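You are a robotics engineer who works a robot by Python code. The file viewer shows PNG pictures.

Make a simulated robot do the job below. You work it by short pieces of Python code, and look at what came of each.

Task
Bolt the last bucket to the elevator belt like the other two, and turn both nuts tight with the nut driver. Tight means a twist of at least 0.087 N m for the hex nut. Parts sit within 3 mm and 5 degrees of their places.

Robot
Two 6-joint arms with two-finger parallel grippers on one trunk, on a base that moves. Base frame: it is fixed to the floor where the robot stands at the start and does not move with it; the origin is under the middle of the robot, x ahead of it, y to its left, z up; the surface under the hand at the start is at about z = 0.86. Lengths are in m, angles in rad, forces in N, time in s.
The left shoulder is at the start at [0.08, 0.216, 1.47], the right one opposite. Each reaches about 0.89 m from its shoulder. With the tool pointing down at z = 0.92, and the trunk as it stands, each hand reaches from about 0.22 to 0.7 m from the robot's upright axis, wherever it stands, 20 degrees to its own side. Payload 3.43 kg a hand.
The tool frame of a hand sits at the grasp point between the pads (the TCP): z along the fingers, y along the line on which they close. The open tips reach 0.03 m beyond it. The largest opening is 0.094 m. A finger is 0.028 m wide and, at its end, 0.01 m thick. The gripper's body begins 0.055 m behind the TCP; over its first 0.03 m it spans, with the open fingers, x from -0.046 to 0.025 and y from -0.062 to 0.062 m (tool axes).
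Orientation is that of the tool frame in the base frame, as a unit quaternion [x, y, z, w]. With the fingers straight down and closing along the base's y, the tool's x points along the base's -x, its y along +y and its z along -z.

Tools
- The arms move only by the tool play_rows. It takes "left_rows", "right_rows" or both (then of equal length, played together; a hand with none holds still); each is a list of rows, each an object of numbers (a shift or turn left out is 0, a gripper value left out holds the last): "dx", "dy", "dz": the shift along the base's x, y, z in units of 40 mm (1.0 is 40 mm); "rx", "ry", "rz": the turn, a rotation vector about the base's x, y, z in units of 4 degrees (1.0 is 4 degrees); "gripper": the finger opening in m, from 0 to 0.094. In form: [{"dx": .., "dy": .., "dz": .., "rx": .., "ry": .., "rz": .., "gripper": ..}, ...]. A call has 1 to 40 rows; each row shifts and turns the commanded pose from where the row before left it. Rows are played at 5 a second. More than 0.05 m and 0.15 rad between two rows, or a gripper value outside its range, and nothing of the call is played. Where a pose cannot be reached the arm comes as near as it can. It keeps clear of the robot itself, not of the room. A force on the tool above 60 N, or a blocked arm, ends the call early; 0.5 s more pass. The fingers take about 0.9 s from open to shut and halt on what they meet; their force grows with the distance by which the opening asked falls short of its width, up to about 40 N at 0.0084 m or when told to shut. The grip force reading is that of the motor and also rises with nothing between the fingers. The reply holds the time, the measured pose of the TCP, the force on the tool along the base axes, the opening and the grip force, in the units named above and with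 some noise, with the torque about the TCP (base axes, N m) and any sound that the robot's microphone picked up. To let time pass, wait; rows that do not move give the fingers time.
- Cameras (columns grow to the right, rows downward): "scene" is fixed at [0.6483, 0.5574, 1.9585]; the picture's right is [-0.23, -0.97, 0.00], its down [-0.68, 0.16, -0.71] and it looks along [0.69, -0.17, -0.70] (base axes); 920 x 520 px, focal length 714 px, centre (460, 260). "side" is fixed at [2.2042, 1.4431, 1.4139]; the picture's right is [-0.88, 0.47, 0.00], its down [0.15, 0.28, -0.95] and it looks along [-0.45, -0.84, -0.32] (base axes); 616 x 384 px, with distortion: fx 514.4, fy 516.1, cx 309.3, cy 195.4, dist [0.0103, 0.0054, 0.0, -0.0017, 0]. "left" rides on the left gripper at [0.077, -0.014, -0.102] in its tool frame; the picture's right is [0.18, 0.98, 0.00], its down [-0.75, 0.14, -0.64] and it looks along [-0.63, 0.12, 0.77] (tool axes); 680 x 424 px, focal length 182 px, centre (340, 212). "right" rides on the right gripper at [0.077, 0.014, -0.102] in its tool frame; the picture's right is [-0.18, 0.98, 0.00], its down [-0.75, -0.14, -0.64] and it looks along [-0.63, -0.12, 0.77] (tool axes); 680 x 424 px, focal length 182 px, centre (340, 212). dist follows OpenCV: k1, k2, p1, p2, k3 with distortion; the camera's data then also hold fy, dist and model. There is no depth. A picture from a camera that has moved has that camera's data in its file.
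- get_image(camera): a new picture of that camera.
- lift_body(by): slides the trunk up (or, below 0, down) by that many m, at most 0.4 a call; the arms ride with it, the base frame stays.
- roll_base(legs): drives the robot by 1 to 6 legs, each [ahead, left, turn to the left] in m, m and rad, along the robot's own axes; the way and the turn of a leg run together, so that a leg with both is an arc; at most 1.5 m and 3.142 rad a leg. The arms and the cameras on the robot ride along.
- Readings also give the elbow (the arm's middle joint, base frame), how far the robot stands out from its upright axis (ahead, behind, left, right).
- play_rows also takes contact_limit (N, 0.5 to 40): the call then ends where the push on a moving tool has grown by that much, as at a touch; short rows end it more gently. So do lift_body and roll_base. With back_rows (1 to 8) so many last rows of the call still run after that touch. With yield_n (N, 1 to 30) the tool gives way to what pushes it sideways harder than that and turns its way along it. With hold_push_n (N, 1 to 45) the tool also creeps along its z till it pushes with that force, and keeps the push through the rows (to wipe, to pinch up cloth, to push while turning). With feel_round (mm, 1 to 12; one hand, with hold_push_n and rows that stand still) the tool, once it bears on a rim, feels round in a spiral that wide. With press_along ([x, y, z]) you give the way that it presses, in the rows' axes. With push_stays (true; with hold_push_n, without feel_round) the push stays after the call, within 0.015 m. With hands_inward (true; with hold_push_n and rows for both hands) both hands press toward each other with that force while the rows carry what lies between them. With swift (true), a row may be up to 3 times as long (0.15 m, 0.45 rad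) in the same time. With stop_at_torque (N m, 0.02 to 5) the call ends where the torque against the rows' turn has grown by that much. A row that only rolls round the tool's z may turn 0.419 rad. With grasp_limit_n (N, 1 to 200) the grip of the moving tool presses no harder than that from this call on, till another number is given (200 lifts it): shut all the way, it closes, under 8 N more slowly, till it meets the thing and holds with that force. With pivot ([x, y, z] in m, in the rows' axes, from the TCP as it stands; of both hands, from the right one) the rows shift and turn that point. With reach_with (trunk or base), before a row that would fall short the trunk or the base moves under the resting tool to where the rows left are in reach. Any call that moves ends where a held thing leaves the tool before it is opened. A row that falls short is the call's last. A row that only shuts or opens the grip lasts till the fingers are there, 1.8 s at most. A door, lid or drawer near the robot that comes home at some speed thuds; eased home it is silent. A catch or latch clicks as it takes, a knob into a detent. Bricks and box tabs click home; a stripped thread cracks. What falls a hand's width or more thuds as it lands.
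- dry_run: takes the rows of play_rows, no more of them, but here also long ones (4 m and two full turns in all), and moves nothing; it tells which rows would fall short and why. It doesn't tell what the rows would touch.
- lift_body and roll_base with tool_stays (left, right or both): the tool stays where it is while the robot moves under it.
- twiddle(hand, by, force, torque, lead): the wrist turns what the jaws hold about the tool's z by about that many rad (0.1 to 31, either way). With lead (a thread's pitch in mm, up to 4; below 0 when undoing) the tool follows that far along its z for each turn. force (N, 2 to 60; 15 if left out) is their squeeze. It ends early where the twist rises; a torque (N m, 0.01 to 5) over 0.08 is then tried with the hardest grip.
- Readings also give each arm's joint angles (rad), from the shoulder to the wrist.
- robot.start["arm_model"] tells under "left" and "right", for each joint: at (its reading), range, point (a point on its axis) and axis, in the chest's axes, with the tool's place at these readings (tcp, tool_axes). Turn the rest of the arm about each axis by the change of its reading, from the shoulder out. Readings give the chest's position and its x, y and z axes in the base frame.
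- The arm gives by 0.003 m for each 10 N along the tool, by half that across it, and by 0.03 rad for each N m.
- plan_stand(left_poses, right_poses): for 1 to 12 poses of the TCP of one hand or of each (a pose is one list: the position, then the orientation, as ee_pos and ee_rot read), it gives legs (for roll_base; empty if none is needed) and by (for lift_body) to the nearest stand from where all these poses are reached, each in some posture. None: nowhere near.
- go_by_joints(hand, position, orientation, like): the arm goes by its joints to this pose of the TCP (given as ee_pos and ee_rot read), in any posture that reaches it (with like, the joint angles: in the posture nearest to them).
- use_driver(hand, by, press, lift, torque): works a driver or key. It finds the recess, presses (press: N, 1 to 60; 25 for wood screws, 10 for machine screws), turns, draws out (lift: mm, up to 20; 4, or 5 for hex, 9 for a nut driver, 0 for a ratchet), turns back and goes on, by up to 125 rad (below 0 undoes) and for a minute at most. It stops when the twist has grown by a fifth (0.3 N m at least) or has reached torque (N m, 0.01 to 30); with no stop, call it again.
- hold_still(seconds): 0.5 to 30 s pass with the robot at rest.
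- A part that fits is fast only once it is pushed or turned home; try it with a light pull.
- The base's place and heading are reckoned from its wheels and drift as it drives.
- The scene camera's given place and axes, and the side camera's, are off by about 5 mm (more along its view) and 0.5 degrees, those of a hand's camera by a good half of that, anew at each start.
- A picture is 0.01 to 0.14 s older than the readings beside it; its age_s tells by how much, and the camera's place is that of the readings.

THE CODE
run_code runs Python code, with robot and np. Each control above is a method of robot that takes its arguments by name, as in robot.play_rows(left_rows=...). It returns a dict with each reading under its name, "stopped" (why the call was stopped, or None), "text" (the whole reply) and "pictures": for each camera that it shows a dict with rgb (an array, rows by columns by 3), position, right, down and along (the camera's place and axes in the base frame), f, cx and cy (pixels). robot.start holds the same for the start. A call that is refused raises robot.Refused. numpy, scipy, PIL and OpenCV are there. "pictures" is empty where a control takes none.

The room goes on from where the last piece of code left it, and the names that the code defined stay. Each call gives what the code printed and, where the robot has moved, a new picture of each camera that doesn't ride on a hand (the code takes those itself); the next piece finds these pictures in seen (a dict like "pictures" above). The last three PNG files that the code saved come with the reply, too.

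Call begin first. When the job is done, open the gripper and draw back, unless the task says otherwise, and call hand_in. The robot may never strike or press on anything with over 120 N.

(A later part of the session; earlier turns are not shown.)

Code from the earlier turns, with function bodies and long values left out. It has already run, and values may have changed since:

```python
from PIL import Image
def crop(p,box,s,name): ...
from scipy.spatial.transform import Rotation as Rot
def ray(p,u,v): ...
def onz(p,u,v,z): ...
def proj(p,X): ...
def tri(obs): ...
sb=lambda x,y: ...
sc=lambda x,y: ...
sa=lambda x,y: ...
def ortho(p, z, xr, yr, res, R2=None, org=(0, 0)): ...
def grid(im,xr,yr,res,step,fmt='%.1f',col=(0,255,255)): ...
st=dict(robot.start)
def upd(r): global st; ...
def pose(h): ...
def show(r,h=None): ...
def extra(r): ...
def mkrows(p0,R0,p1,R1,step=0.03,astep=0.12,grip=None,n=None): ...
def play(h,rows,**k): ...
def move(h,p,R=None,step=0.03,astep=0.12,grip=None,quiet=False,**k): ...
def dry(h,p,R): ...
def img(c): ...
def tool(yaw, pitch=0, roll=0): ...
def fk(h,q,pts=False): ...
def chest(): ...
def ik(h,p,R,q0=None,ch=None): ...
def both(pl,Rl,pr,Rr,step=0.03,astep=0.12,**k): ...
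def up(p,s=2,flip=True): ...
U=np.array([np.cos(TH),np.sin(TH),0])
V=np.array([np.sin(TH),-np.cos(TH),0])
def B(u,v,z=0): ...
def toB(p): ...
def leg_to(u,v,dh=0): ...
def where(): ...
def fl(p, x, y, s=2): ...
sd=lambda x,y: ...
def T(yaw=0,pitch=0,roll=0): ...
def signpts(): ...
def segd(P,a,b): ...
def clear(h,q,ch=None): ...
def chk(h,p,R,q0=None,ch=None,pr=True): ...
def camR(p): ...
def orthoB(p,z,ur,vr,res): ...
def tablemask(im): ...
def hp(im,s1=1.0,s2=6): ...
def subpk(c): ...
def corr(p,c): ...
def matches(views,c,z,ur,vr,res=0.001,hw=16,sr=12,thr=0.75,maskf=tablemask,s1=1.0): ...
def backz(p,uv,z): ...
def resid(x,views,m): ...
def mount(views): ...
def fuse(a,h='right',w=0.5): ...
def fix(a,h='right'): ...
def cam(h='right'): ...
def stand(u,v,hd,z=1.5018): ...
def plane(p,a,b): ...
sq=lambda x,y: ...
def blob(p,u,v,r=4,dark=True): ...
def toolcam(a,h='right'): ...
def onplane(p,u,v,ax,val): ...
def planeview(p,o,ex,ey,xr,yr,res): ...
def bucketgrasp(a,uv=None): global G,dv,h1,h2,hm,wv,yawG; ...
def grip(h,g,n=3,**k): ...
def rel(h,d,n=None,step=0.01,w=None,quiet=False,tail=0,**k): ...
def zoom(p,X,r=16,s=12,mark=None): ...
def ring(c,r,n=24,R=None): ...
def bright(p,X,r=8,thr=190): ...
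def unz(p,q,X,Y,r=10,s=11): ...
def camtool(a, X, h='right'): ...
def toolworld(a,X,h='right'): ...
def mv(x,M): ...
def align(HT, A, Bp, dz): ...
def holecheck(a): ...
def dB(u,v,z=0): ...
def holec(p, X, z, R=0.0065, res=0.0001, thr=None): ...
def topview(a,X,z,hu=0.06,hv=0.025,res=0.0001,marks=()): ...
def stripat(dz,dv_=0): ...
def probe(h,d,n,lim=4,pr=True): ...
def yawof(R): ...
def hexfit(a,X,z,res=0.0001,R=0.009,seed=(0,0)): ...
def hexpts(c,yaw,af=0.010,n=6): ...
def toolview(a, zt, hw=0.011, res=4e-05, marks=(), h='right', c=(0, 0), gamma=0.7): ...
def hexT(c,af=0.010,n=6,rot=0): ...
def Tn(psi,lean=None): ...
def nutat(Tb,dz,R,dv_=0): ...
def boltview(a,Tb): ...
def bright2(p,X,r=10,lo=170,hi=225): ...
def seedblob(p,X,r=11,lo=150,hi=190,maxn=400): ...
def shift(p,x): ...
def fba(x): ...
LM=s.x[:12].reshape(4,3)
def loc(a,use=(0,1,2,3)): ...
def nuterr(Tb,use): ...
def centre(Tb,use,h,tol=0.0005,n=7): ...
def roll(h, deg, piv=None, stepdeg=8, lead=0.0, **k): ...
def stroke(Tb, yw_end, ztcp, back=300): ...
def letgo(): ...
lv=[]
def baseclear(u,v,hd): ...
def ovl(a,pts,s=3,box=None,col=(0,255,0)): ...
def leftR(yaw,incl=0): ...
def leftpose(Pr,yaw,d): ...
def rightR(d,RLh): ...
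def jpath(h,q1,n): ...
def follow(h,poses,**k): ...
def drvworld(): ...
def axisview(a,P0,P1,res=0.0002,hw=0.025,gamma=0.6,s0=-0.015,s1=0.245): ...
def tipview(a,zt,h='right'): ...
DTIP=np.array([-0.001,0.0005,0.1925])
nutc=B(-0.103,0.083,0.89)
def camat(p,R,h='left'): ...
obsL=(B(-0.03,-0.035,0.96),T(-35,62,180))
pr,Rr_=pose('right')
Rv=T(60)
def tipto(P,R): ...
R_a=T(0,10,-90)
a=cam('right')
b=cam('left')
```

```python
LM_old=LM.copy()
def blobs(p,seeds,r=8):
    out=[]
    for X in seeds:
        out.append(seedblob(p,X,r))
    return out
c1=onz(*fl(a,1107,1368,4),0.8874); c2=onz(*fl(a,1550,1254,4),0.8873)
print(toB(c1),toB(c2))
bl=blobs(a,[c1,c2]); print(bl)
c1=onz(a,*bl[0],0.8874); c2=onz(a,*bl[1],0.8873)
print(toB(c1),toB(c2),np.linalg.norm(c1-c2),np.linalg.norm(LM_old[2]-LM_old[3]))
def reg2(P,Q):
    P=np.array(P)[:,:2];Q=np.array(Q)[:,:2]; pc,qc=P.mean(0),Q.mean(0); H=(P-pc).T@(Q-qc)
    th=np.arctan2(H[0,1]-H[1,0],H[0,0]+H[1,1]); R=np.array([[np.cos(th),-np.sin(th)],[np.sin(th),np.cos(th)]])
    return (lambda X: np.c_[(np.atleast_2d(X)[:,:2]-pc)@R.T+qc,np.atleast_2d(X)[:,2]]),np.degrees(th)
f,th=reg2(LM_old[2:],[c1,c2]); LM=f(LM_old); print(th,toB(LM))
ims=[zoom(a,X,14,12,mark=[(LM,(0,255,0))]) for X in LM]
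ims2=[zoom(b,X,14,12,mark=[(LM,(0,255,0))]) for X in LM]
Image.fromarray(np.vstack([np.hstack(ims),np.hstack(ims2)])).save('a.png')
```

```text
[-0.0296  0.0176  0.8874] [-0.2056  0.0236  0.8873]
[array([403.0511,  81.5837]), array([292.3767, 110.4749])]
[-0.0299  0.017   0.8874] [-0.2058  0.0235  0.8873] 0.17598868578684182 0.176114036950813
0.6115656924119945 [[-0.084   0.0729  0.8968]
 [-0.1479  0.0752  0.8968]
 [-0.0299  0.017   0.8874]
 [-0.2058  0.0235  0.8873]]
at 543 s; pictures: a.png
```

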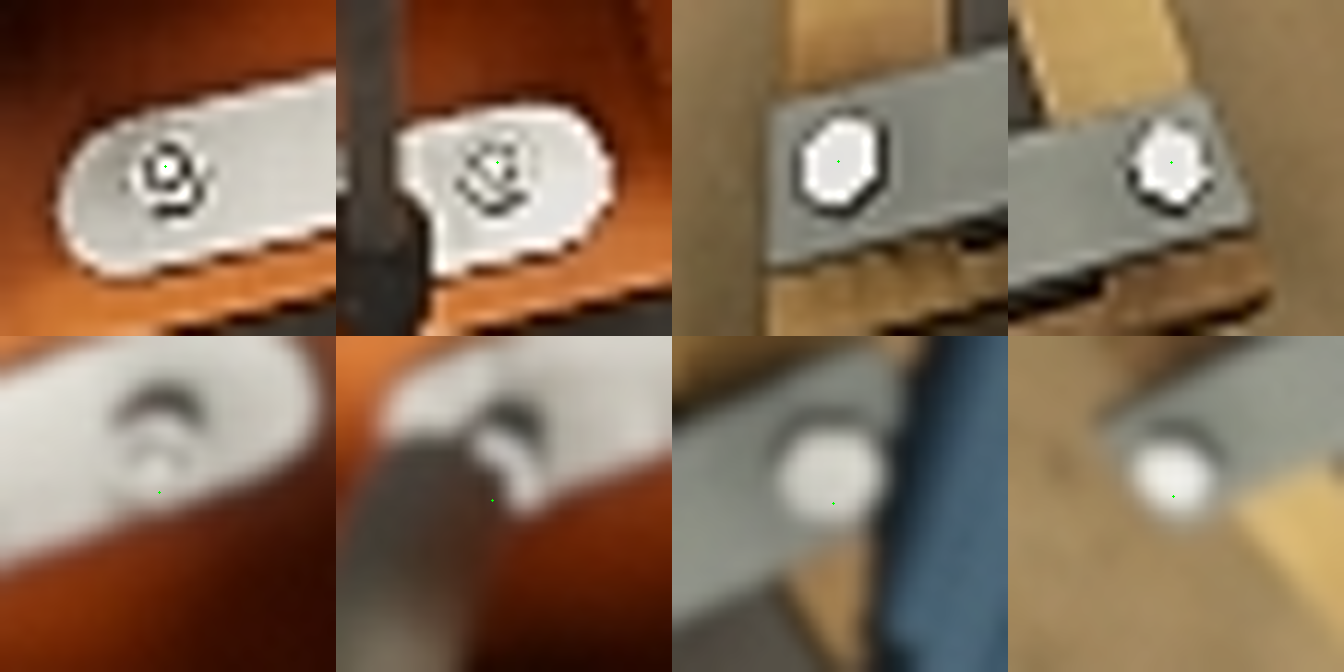

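```python
T1,T2,C1,C2=LM
mid=(T1+T2)/2
print('left cam',toB(b['position']),'left elbow',toB(st['left_elbow']),'right elbow',toB(st['right_elbow']))
for X in (T1,T2,mid):
    for z in (0.925,0.905,0.886):
        chk('right',tipto([X[0],X[1],z],T(0,0)),T(0,0))
print(st["right joints allow a turn about the tool's z of"])
```

```text
left cam [ 0.0106 -0.0696  1.0759] left elbow [ 0.1567 -0.4689  1.1719] right elbow [-0.2189 -0.2563  1.2129]
[-0.0845  0.0719  1.1175] [-0.709   0.7157  0.      1.1922  0.0003 -1.9077  0.3627] err 0.0000 margin 0.10 {'upper': 0.499, 'fore': 0.365, 'hand': 0.289, 'cam': 0.396, 'tip': 0.259}
[-0.0845  0.0719  1.0975] [-0.7091  0.7027  0.      1.1524  0.0003 -1.8549  0.3627] err 0.0000 margin 0.15 {'upper': 0.499, 'fore': 0.356, 'hand': 0.281, 'cam': 0.387, 'tip': 0.252}
[-0.0845  0.0719  1.0785] [-0.7091  0.6934  0.      1.1093  0.0003 -1.8026  0.3627] err 0.0000 margin 0.20 {'upper': 0.5, 'fore': 0.348, 'hand': 0.274, 'cam': 0.378, 'tip': 0.245}
[-0.1484  0.0742  1.1175] [-0.6007  0.6619  0.      1.2908  0.0004 -1.9526  0.2543] err 0.0000 margin 0.05 {'upper': 0.489, 'fore': 0.327, 'hand': 0.246, 'cam': 0.36, 'tip': 0.212}
[-0.1484  0.0742  1.0975] [-0.6007  0.6469  0.      1.2534  0.0004 -1.9003  0.2543] err 0.0000 margin 0.11 {'upper': 0.49, 'fore': 0.317, 'hand': 0.237, 'cam': 0.351, 'tip': 0.204}
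[-0.1484  0.0742  1.0785] [-0.6007  0.6355  0.      1.2134  0.0004 -1.8488  0.2543] err 0.0000 margin 0.16 {'upper': 0.492, 'fore': 0.308, 'hand': 0.229, 'cam': 0.342, 'tip': 0.196}
[-0.1164  0.0731  1.1175] [-0.6557  0.6857  0.      1.2474  0.0004 -1.933   0.3093] err 0.0000 margin 0.07 {'upper': 0.494, 'fore': 0.345, 'hand': 0.267, 'cam': 0.377, 'tip': 0.235}
[-0.1164  0.0731  1.0975] [-0.6557  0.6716  0.      1.209   0.0003 -1.8805  0.3093] err 0.0000 margin 0.13 {'upper': 0.494, 'fore': 0.336, 'hand': 0.258, 'cam': 0.368, 'tip': 0.227}
[-0.1164  0.0731  1.0785] [-0.6557  0.661   0.      1.1678  0.0003 -1.8287  0.3093] err 0.0000 margin 0.18 {'upper': 0.495, 'fore': 0.327, 'hand': 0.251, 'cam': 0.359, 'tip': 0.22}
[2.618, -3.316]
at 543 s; pictures: none, as the robot has not moved
```

```python
R0=T(0,0)
r=move('right',tipto([mid[0],mid[1],0.922],R0),R0,step=0.008,astep=0.02,contact_limit=5)
r=move('right',tipto([mid[0],mid[1],0.900],R0),R0,step=0.005,contact_limit=5)
a=cam('right'); b=cam('left')
def tipnow():
    p,R=pose('right'); return p+R.apply(DTIP)
print(toB(tipnow()))
Image.fromarray(np.hstack([zoom(a,tipnow(),32,10,mark=[(LM,(0,255,0)),(tipnow()[None],(255,0,255))]),zoom(b,tipnow(),32,10,mark=[(LM,(0,255,0)),(tipnow()[None],(255,0,255))])])).save('a.png')
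```

```text
t 545.0 stopped None
  right [1.7387 0.6189 1.1143] [ 0.487  0.873  0.003 -0.003] F [0.3, -0.3, -0.9] T [0.0, 0.0, 0.0] op 0.0319 gf 40.4 q [-0.658, 0.681, 0.0, 1.248, 0.005, -1.934, 0.311]
  >> right joints allow a turn about the tool's z of: [2.618, -3.316]
t 546.4 stopped None
  right [1.7382 0.6171 1.093 ] [ 0.487  0.873 -0.002 -0.002] F [0.5, -0.7, -1.0] T [0.03, 0.0, 0.0] op 0.0319 gf 39.7 q [-0.658, 0.668, 0.0, 1.201, -0.003, -1.871, 0.307]
  >> right joints allow a turn about the tool's z of: [2.618, -3.316]
[-0.1173  0.0739  0.9005]
at 546 s; pictures: scene, side, a.png
```

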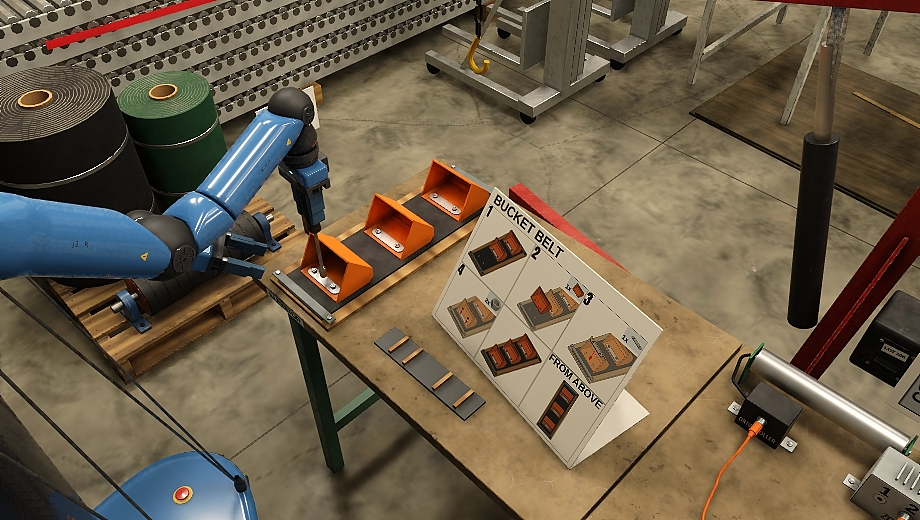

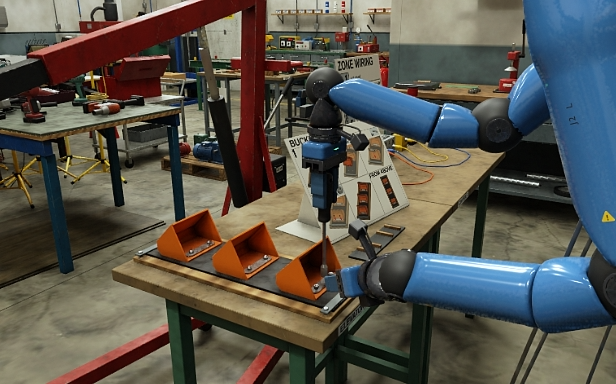

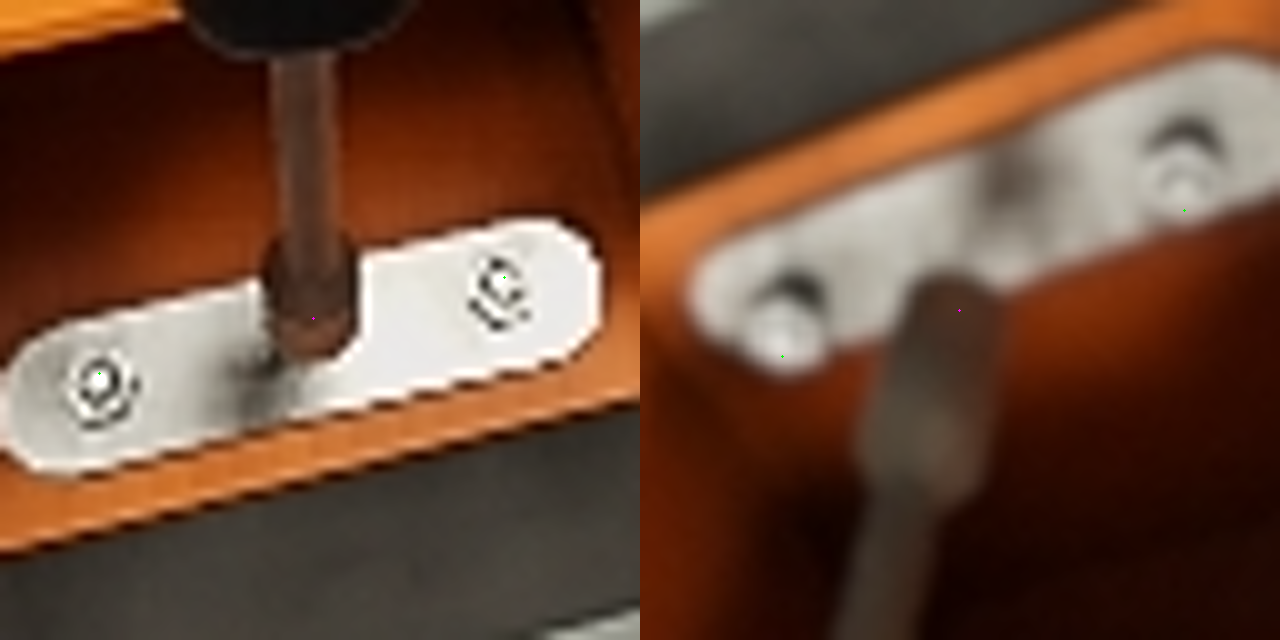

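```python
r=rel('right',[0,0,-0.009],n=3,tail=2,contact_limit=4)
print(toB(tipnow()))
r=rel('right',[0,0,-0.009],n=18,contact_limit=3.5)
print(toB(tipnow()))
r=upd(robot.hold_still(seconds=0.6)); show(r,'right'); print(toB(tipnow()))
a=cam('right'); b=cam('left')
Image.fromarray(np.hstack([zoom(a,tipnow(),32,10,mark=[(LM,(0,255,0)),(tipnow()[None],(255,0,255))]),zoom(b,tipnow(),32,10,mark=[(LM,(0,255,0)),(tipnow()[None],(255,0,255))])])).save('a.png')
```

```text
t 547.6 stopped None
  right [1.7371 0.617  1.0843] [ 0.487  0.873 -0.002 -0.001] F [-0.4, 0.0, -0.6] T [0.0, -0.01, 0.02] op 0.0319 gf 40.1 q [-0.654, 0.661, 0.0, 1.185, -0.003, -1.848, 0.305]
  >> right joints allow a turn about the tool's z of: [2.618, -3.316]
[-0.1181  0.0737  0.8918]
t 551.5 stopped stopped in row 17 (right hand): the force on the tool changed by as much as was asked; the commanded pose now lies on the row's line, as far along as the tool got
  right [1.7375 0.6171 1.0779] [ 0.487  0.873 -0.002 -0.002] F [0.1, -0.2, -1.4] T [-0.02, 0.01, 0.02] op 0.0319 gf 40.1 q [-0.658, 0.661, 0.0, 1.168, -0.003, -1.831, 0.309]
  >> right joints allow a turn about the tool's z of: [2.618, -3.316] | stopped in row 17 (right hand): the force on the tool changed by as much as was asked; the commanded pose now lies on the row's line, as far along as the tool got
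[-0.1179  0.0735  0.8854]
t 552.1 stopped None
  right [1.7375 0.6171 1.078 ] [ 0.487  0.873 -0.002 -0.002] F [0.4, -0.1, -2.0] T [0.02, 0.0, -0.01] op 0.0319 gf 40.9 q [-0.658, 0.661, 0.0, 1.168, -0.003, -1.831, 0.309]
[-0.1179  0.0735  0.8855]
at 552 s; pictures: scene, side, a.png
```

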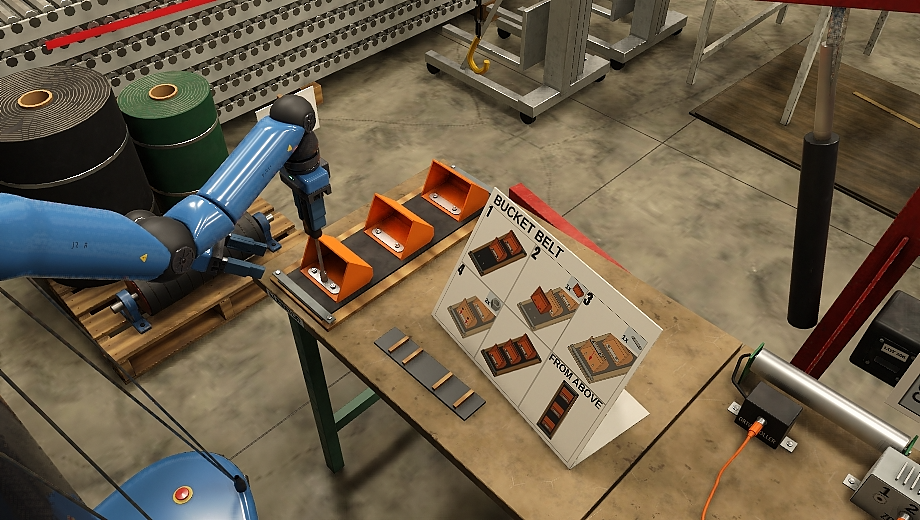

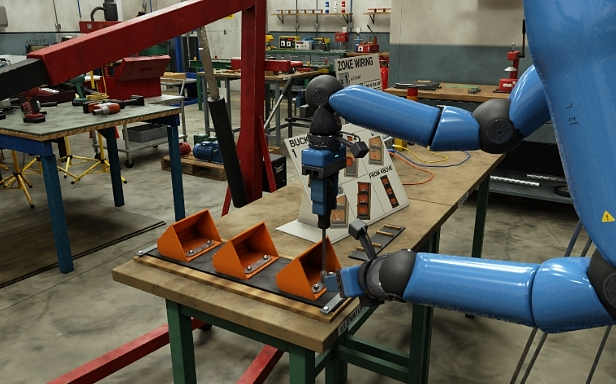

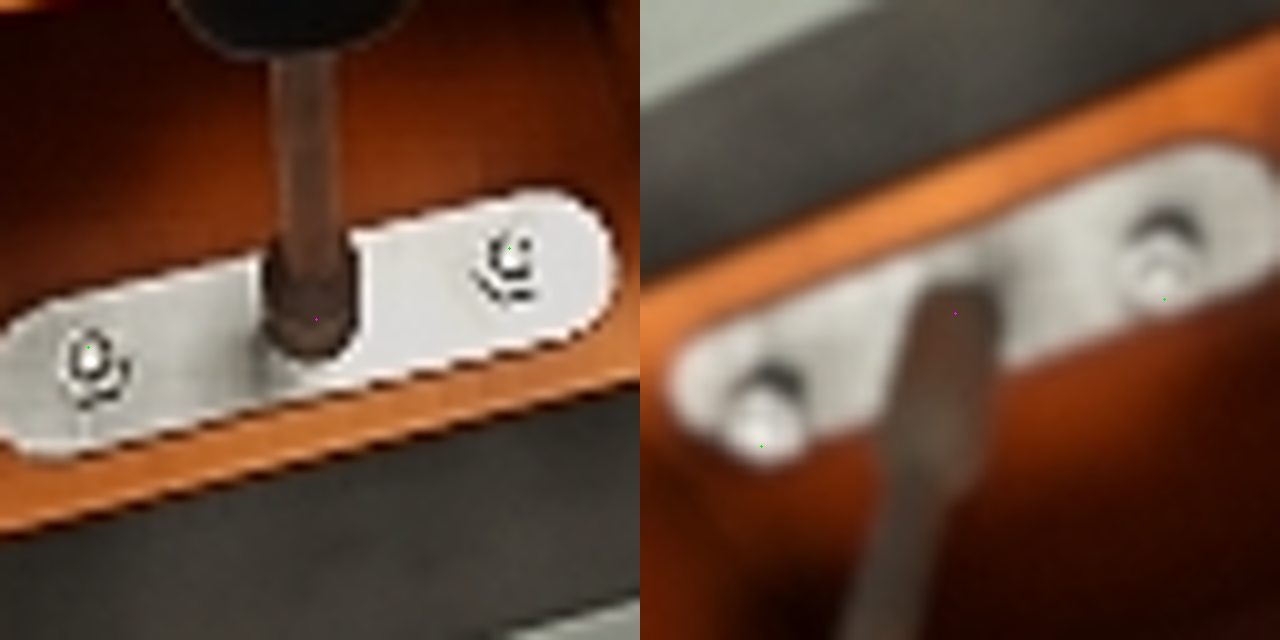

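```python
a_touch,b_touch=a,b
r=rel('right',[0,0,0.004],n=2,tail=2,quiet=True)
RO=[]
def snap():
    upd(robot.hold_still(seconds=0.5))
    a=cam('right'); b=cam('left'); RO.append((pose('right'),a,b)); print(toB(tipnow()),toB(pose('right')[0]),st['right_joint angles'][-1])
p0,R0_=pose('right')
snap()
for w in (80,-80,-80,80):
    r=rel('right',[0,0,0],n=10,w=[0,0,np.radians(w)],tail=1,quiet=True,contact_limit=6)
    snap()
    if r['stopped']: break
ims=[]
for (p,R),a,b in RO:
    tp=p+R.apply(DTIP)
    ims.append(np.vstack([zoom(b,mid-[0,0,0.005],16,9,mark=[(tp[None],(255,0,255))]),zoom(a,tp,16,9,mark=[(tp[None],(255,0,255)),(LM,(0,255,0))])]))
Image.fromarray(np.hstack(ims)).save('a.png')
```

```text
[-0.1173  0.0728  0.8895] [-0.1168  0.0721  1.082 ] 0.309
[-0.1139  0.0726  0.8909] [-0.1157  0.0726  1.0834] -1.082
[-0.1175  0.0738  0.889 ] [-0.1174  0.0724  1.0815] 0.309
[-0.119   0.0733  0.8895] [-0.1173  0.0728  1.082 ] 1.709
[-0.1178  0.0749  0.8899] [-0.1182  0.0734  1.0824] 0.312
at 566 s; pictures: scene, side, a.png
```

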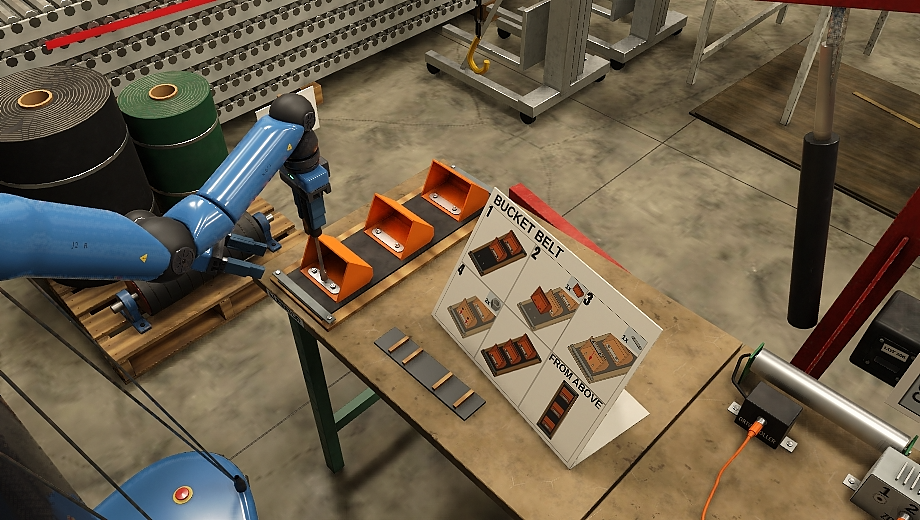

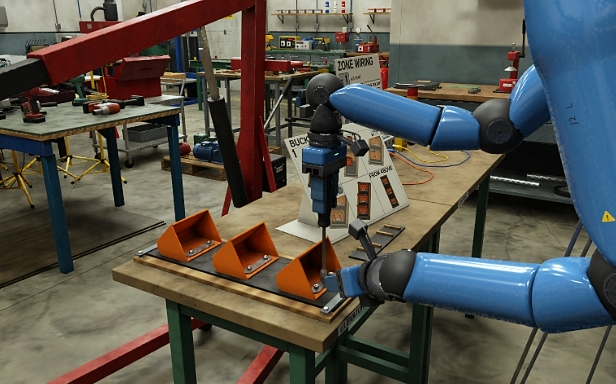

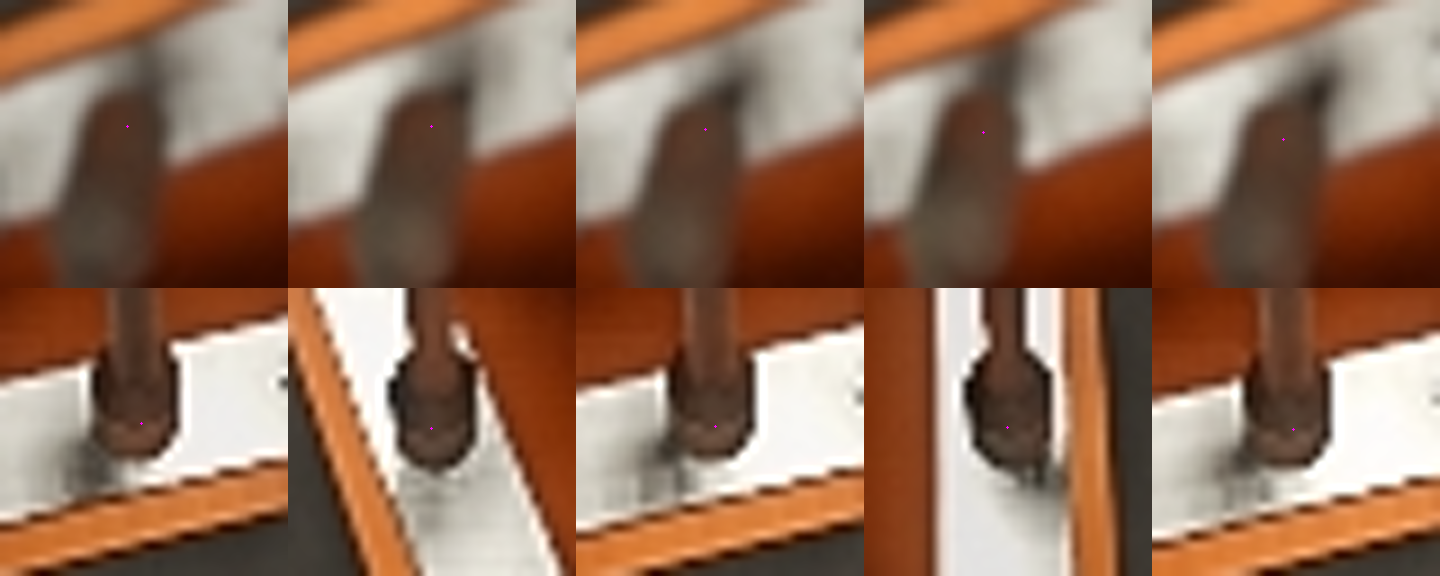

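```python
DTIP=np.array([-0.001,0.001,0.1922])
R0=T(0,0)
r=move('right',tipto([mid[0],mid[1],0.905],R0),R0,step=0.005,quiet=True)
r=move('right',tipto([T2[0],T2[1],0.905],R0),R0,step=0.005,quiet=True,contact_limit=5)
r=move('right',tipto([T2[0],T2[1],0.9025],R0),R0,step=0.002,quiet=True,contact_limit=5)
r=upd(robot.hold_still(seconds=0.5)); show(r,'right')
print(toB(tipnow()),toB(T2))
def aimview(X,name='a.png'):
    a=cam('right'); b=cam('left')
    a2=loc(a,(2,3)); print(a2.get('lm'))
    tp=toolworld(a2,DTIP)[0]; print('tip by camera',toB(tp),'by readings',toB(tipnow()),'err mm',np.round((toB(tp)-toB(X))*1000,1))
    # left camera: register on the four landmarks by a rotation only
    Image.fromarray(np.hstack([zoom(a2,X,20,16,mark=[(LM,(0,255,0)),(tp[None],(255,0,255))]),zoom(b,X,20,16,mark=[(LM,(0,255,0)),(tp[None],(255,0,255))])])).save(name)
    return a,a2,b,tp
a,a2,b,tp=aimview(T2)
```

```text
t 569.6 stopped None
  right [1.711  0.6003 1.095 ] [0.49  0.872 0.001 0.   ] F [0.4, 0.4, -1.2] T [0.01, 0.01, -0.02] op 0.0317 gf 39.6 q [-0.602, 0.642, 0.0, 1.253, 0.0, -1.895, 0.26]
[-0.1474  0.074   0.9028] [-0.1479  0.0752  0.8968]
([2, 3], array([ 0.2, -0.7, -0. ]), np.float64(0.06))
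tip by camera [-0.1476  0.0756  0.9028] by readings [-0.1474  0.074   0.9028] err mm [0.3 0.3 6. ]
at 570 s; pictures: scene, side, a.png
```

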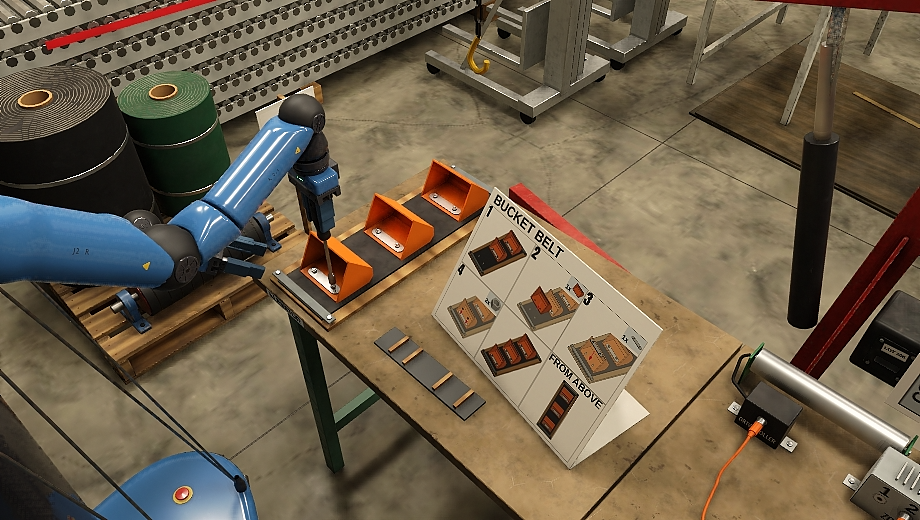

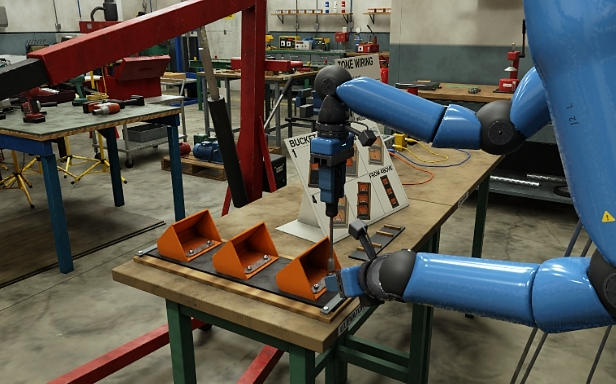

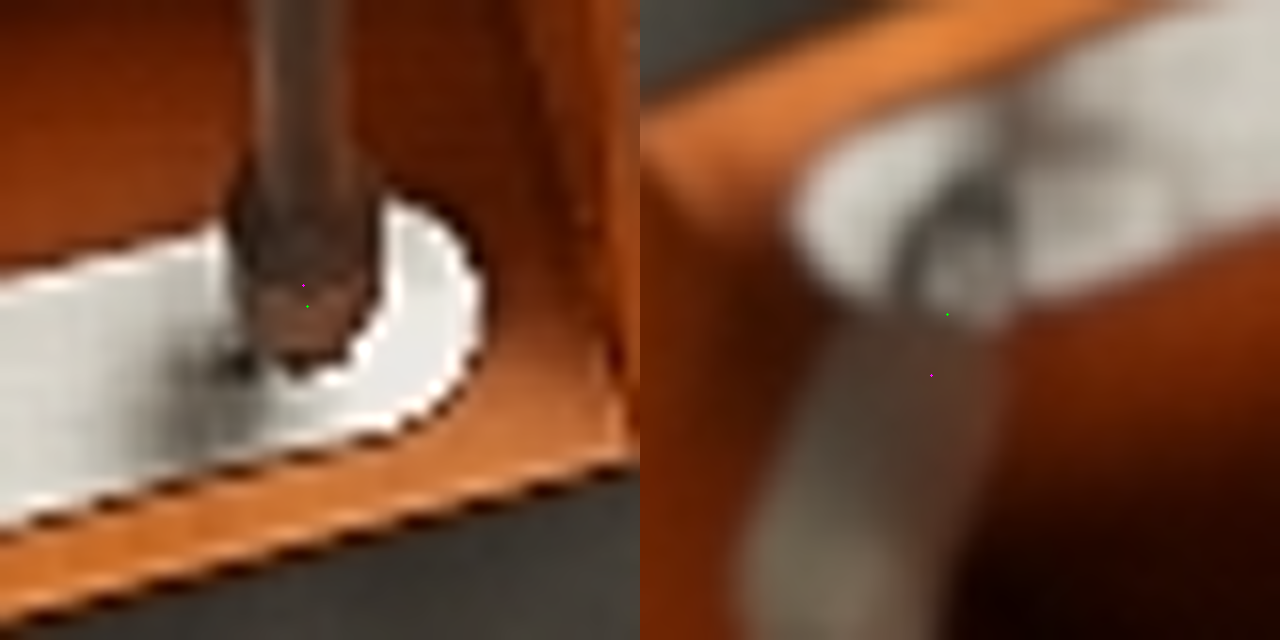

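```python
r=upd(robot.use_driver(hand='right',by=50,press=10,lift=9,torque=0.18))
show(r,'right'); extra(r); print(toB(tipnow()))
a=cam('right'); b=cam('left')
Image.fromarray(np.hstack([zoom(a,T2,20,16),zoom(b,T2,20,16)])).save('a.png')
```

```text
t 640.8 stopped None
  right [1.7189 0.6065 1.096 ] [ 1.    -0.02  -0.013  0.004] F [-0.2, 0.2, -0.4] T [0.01, -0.01, 0.01] op 0.0316 gf 39.9 q [-0.625, 0.653, 0.0, 1.239, -0.024, -1.904, 2.433]
  >> turned: 1.937
[-0.1452  0.071   0.9039]
at 641 s; pictures: scene, side, a.png
```

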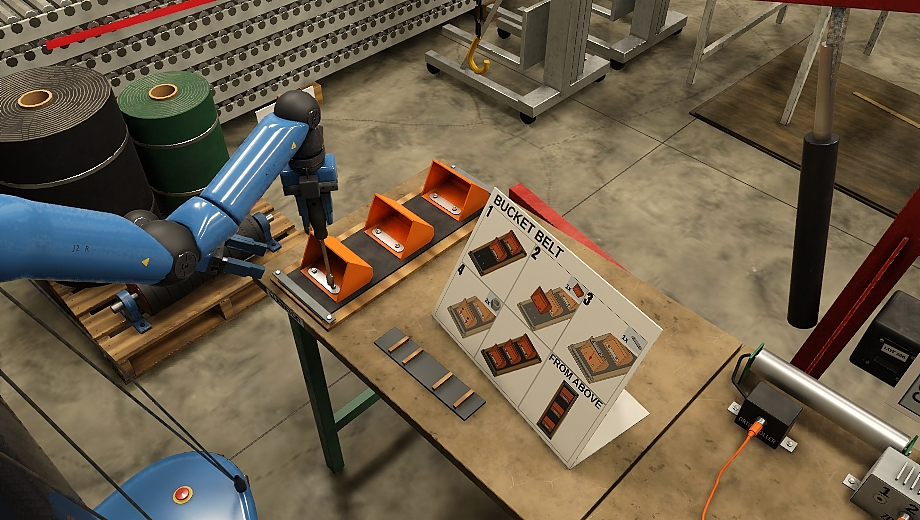

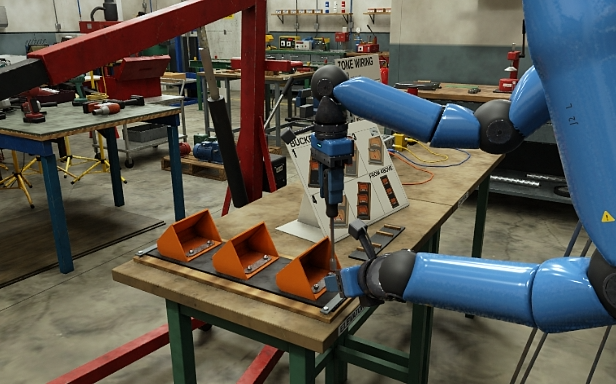

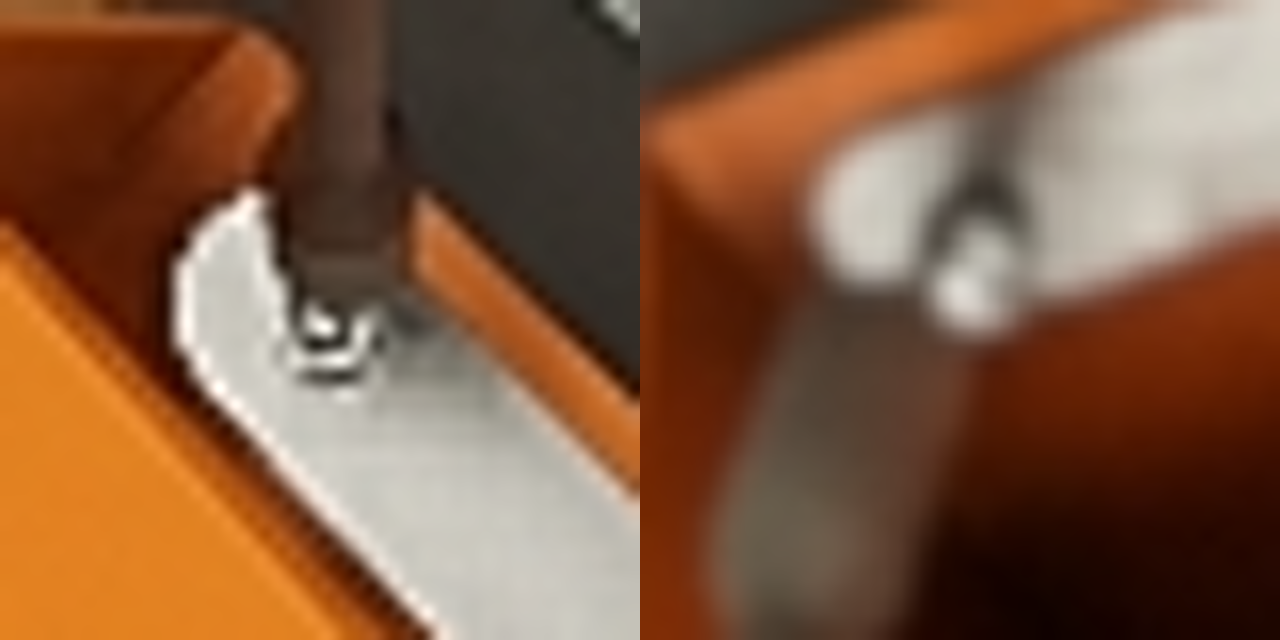

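```python
print(r['text']); print({k:v for k,v in r.items() if k not in('text','pictures')})
b0=RO[0][2]
print(b0['position'],b['position'])
Image.fromarray(np.vstack([zoom(b0,mid,40,8)[120:520],zoom(b,proj(b0,mid)[0],40,8)[120:520]])).save('a.png')
Image.fromarray(np.ascontiguousarray(up(a,2))).save('b.png')
```

```text
time: 640.8
left_ee_pos: [1.7556, 0.753, 0.9606]
left_ee_rot: [-0.588, 0.624, -0.351, -0.377]
left_wrist_force: [-0.1, -0.2, 0.4]
left_wrist_torque: [0.01, -0.01, -0.03]
left_opening: 0.0546
left_gripper_force: 0.0
left_joint angles: [0.065, -0.536, 0.0, 1.857, 0.864, -0.394, 2.161]
left_elbow: [1.6871, 1.2221, 1.1719]
right_ee_pos: [1.7189, 0.6065, 1.096]
right_ee_rot: [1.0, -0.02, -0.013, 0.004]
right_wrist_force: [-0.2, 0.2, -0.4]
right_wrist_torque: [0.01, -0.01, 0.01]
right_opening: 0.0316
right_gripper_force: 39.9
right_joint angles: [-0.625, 0.653, 0.0, 1.239, -0.024, -1.904, 2.433]
right_elbow: [1.4898, 0.8198, 1.2386]
trunk travel left (down, up): [-0.833, 0.007]
robot x, y, heading: [1.5007, 1.1086, -1.367]
stands out: [0.592, 0.377, 0.373, 0.357]
chest position: [1.5023, 1.1089, 1.5021]
chest axes: [[0.2037, -0.979, -0.0006], [0.979, 0.2037, -0.0003], [0.0004, -0.0005, 1.0]]
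turned: 1.937
{'stopped': None, 'time': 640.8, 'left_ee_pos': [1.7556, 0.753, 0.9606], 'left_ee_rot': [-0.588, 0.624, -0.351, -0.377], 'left_wrist_force': [-0.1, -0.2, 0.4], 'left_wrist_torque': [0.01, -0.01, -0.03], 'left_opening': 0.0546, 'left_gripper_force': 0.0, 'left_joint angles': [0.065, -0.536, 0.0, 1.857, 0.864, -0.394, 2.161], 'left_elbow': [1.6871, 1.2221, 1.1719], 'right_ee_pos': [1.7189, 0.6065, 1.096], 'right_ee_rot': [1.0, -0.02, -0.013, 0.004], 'right_wrist_force': [-0.2, 0.2, -0.4], 'right_wrist_torque': [0.01, -0.01, 0.01], 'right_opening': 0.0316, 'right_gripper_force': 39.9, 'right_joint angles': [-0.625, 0.653, 0.0, 1.239, -0.024, -1.904, 2.433], 'right_elbow': [1.4898, 0.8198, 1.2386], 'trunk travel left (down, up)': [-0.833, 0.007], 'robot x, y, heading': [1.5007, 1.1086, -1.367], 'stands out': [0.592, 0.377, 0.373, 0.357], 'chest position': [1.5023, 1.1089, 1.5021], 'chest axes': [[0.2037, -0.979, -0.0006], [0.979, 0.2037, -0.0003], [0.0004, -0.0005, 1.0]], 'turned': 1.937}
[1.7717 0.8053 1.076 ] [1.7717 0.8052 1.076 ]
at 641 s; pictures: a.png, b.png
```

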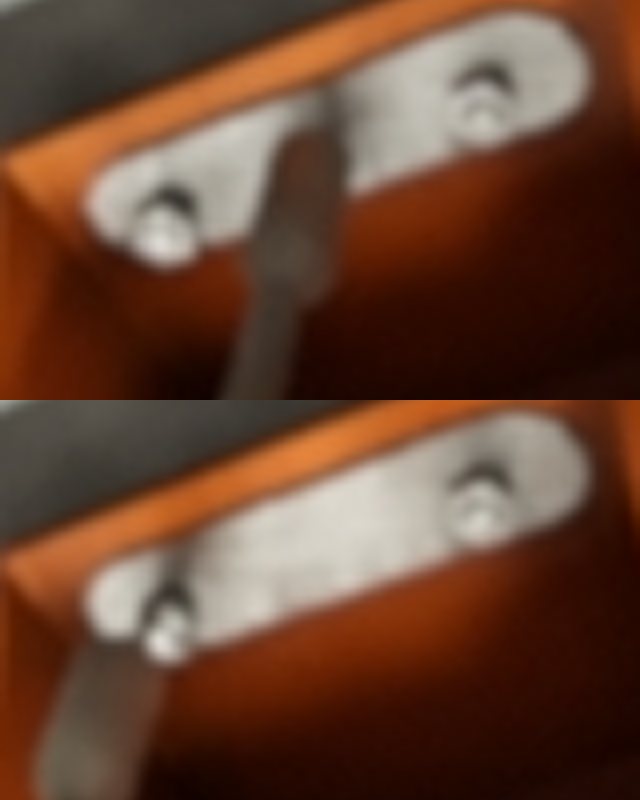

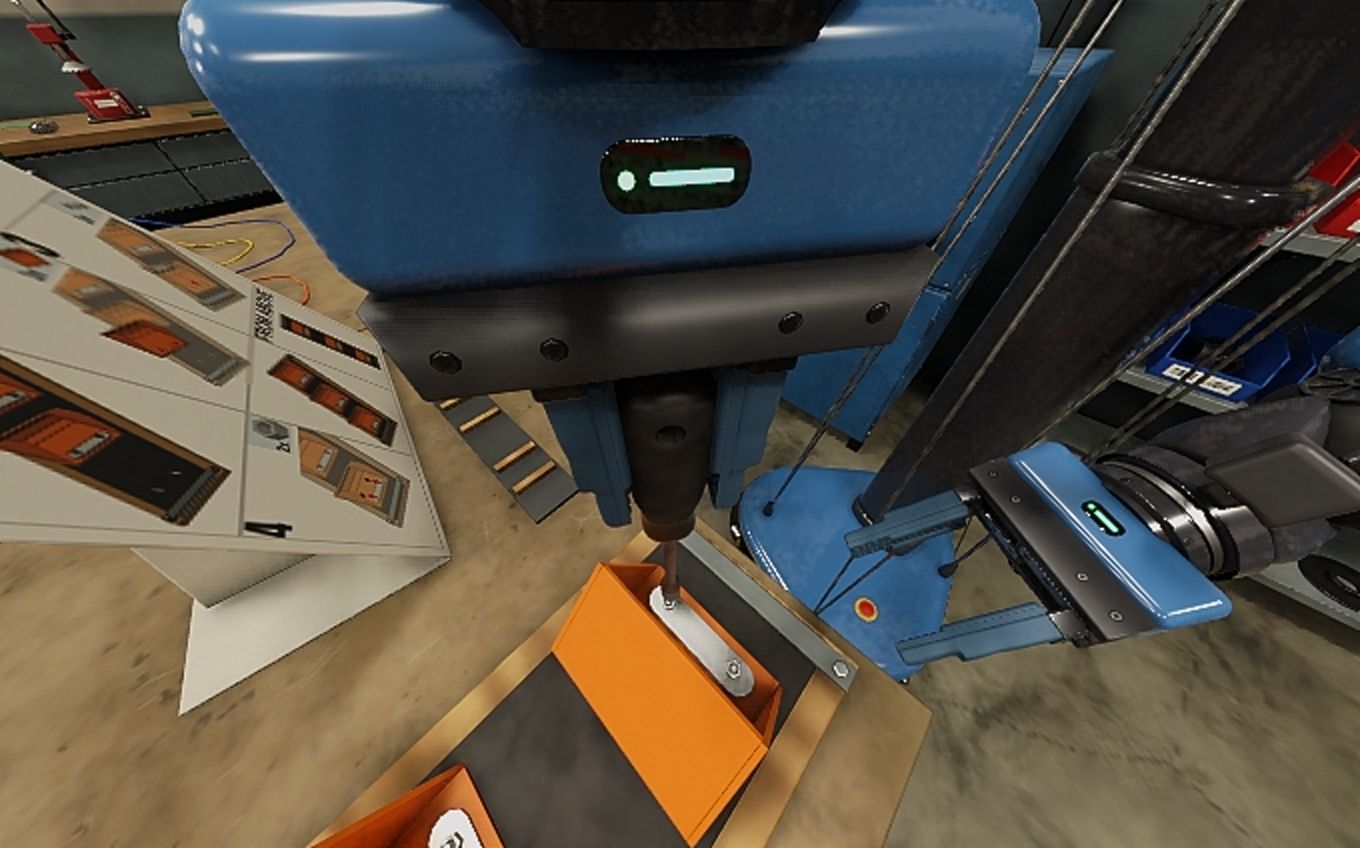

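```python
def yaw_now(): return yawof(pose('right')[1])
print(yaw_now())
def Tz(yaw): return Rot.from_rotvec([0,0,np.radians(yaw)])*T(0,0)
def spin_to(P,yaw1,yaw0,step=0.15,**k):
    # tool upright, tip to P, yaw interpolated explicitly
    p0,R0=pose('right'); t0=p0+R0.apply(DTIP); n=max(1,int(np.ceil(abs(np.radians(yaw1-yaw0))/step)),int(np.ceil(np.linalg.norm(P-t0)/0.005)))
    rows=[]; pp,RR=p0,R0; E=R0*Tz(yaw0).inv()
    for s in np.linspace(0,1,n+1)[1:]:
        R=Rot.from_rotvec(E.as_rotvec()*(1-s))*Tz(yaw0+(yaw1-yaw0)*s); p=tipto(t0+(P-t0)*s,R)
        rows+=mkrows(pp,RR,p,R,n=1); pp,RR=p,R
    r=play('right',rows,**k)
    if r['stopped']: show(r,'right'); extra(r)
    return r
def myyaw():
    # continuous yaw from q7
    y=np.degrees((pose('right')[1]*T(0,0).inv()).as_euler('zyx')[0]); est=-np.degrees(st['right_joint angles'][6]-0.3)
    return y+360*np.round((est-y)/360)
print(myyaw())
r=rel('right',[0,0,0.008],n=2,quiet=True)
r=spin_to(np.array([mid[0],mid[1],0.912]),0,myyaw())
r=upd(robot.hold_still(seconds=0.5)); show(r,'right'); print(toB(tipnow()))
a=cam('right'); b=cam('left')
a2=loc(a,(2,3)); print(a2.get('lm'))
Image.fromarray(np.vstack([np.hstack([zoom(b0,mid,40,8)[120:520],zoom(b,proj(b0,mid)[0],40,8)[120:520]]),np.hstack([zoom(RO[0][1],mid,32,10)[120:520],zoom(a2,mid,32,10)[120:520]])])).save('a.png')
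```

```text
-123.89782859845536
-123.8859235514829
t 645.6 stopped None
  right [1.7373 0.6176 1.1057] [0.488 0.873 0.001 0.   ] F [0.8, 0.3, -0.6] T [0.0, 0.03, 0.0] op 0.0316 gf 40.3 q [-0.656, 0.672, 0.0, 1.234, 0.002, -1.906, 0.311]
[-0.1159  0.0731  0.9135]
([2, 3], array([ 0. , -0.6, -0.3]), np.float64(0.09))
at 646 s; pictures: scene, side, a.png
```

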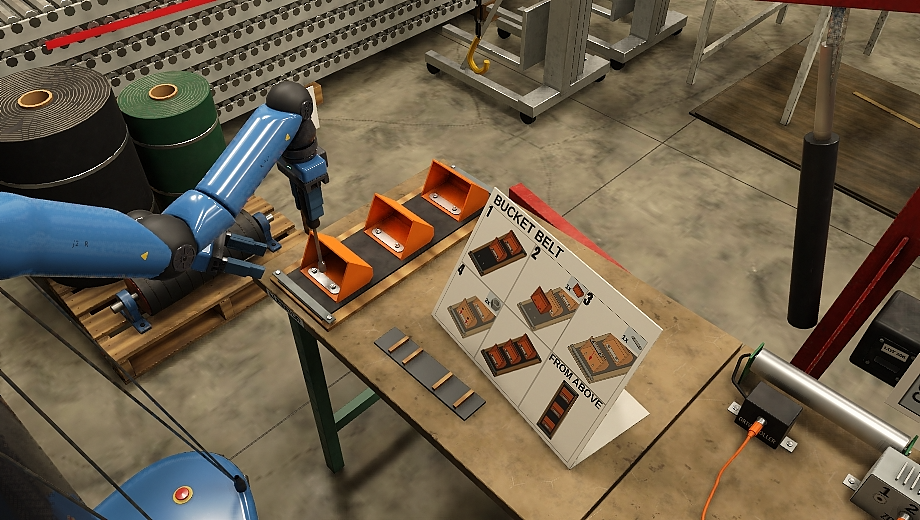

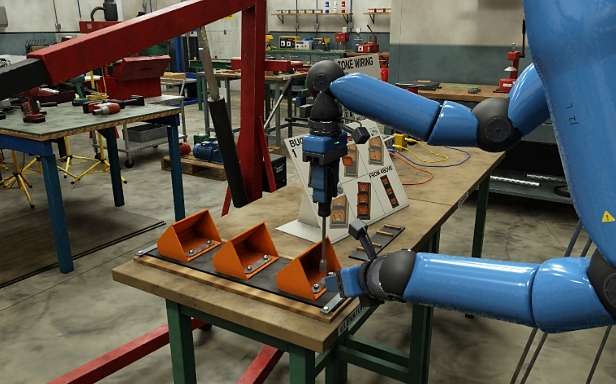

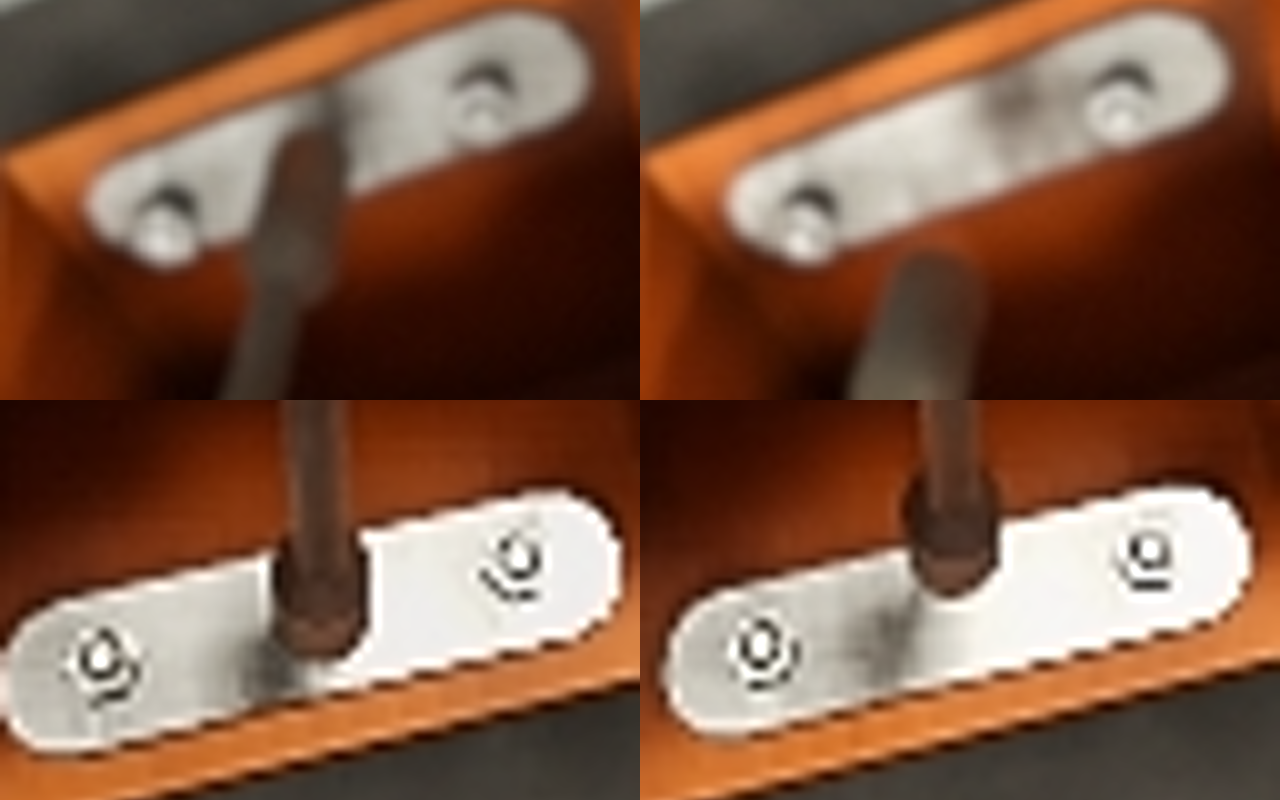

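```python
def rd(tag='',hold=0.5):
    if hold: upd(robot.hold_still(seconds=hold))
    f=np.array(st['right_wrist_force']); t=np.array(st['right_wrist_torque']); p,R=pose('right')
    lat=np.cross([0,0,1.],t)/0.192   # side force at the tip from the torque
    lean=R.apply([0,0,1.]); 
    print(tag,'tip',np.round(toB(tipnow())*1000,1),'yaw %.0f'%myyaw(),'lean',np.round(np.degrees([lean@U,lean@V]),1),'Fz %.1f'%f[2],'Flat',np.round([f@U,f@V],1),'Tlat',np.round([lat@U,lat@V],2),'Tz %.2f'%t[2],'op',st['right_opening'])
    return f,t
def aim(X,z,yaw=0):
    spin_to(np.array([X[0],X[1],z]),yaw,myyaw(),contact_limit=6)
aim(T2,0.905); aim(T2,0.900); rd()
a,a2,b,tp=aimview(T2)
```

```text
tip [-147.8   76.5  902.2] yaw 0 lean [ 0.1 -0.1] Fz -0.6 Flat [-0.3 -0.4] Tlat [-0.19  0.01] Tz -0.01 op 0.0316
([2, 3], array([ 0.2, -0.5, -0.3]), np.float64(0.1))
tip by camera [-0.1484  0.0771  0.9015] by readings [-0.1478  0.0765  0.9022] err mm [-0.5  1.9  4.7]
at 648 s; pictures: scene, side, a.png
```

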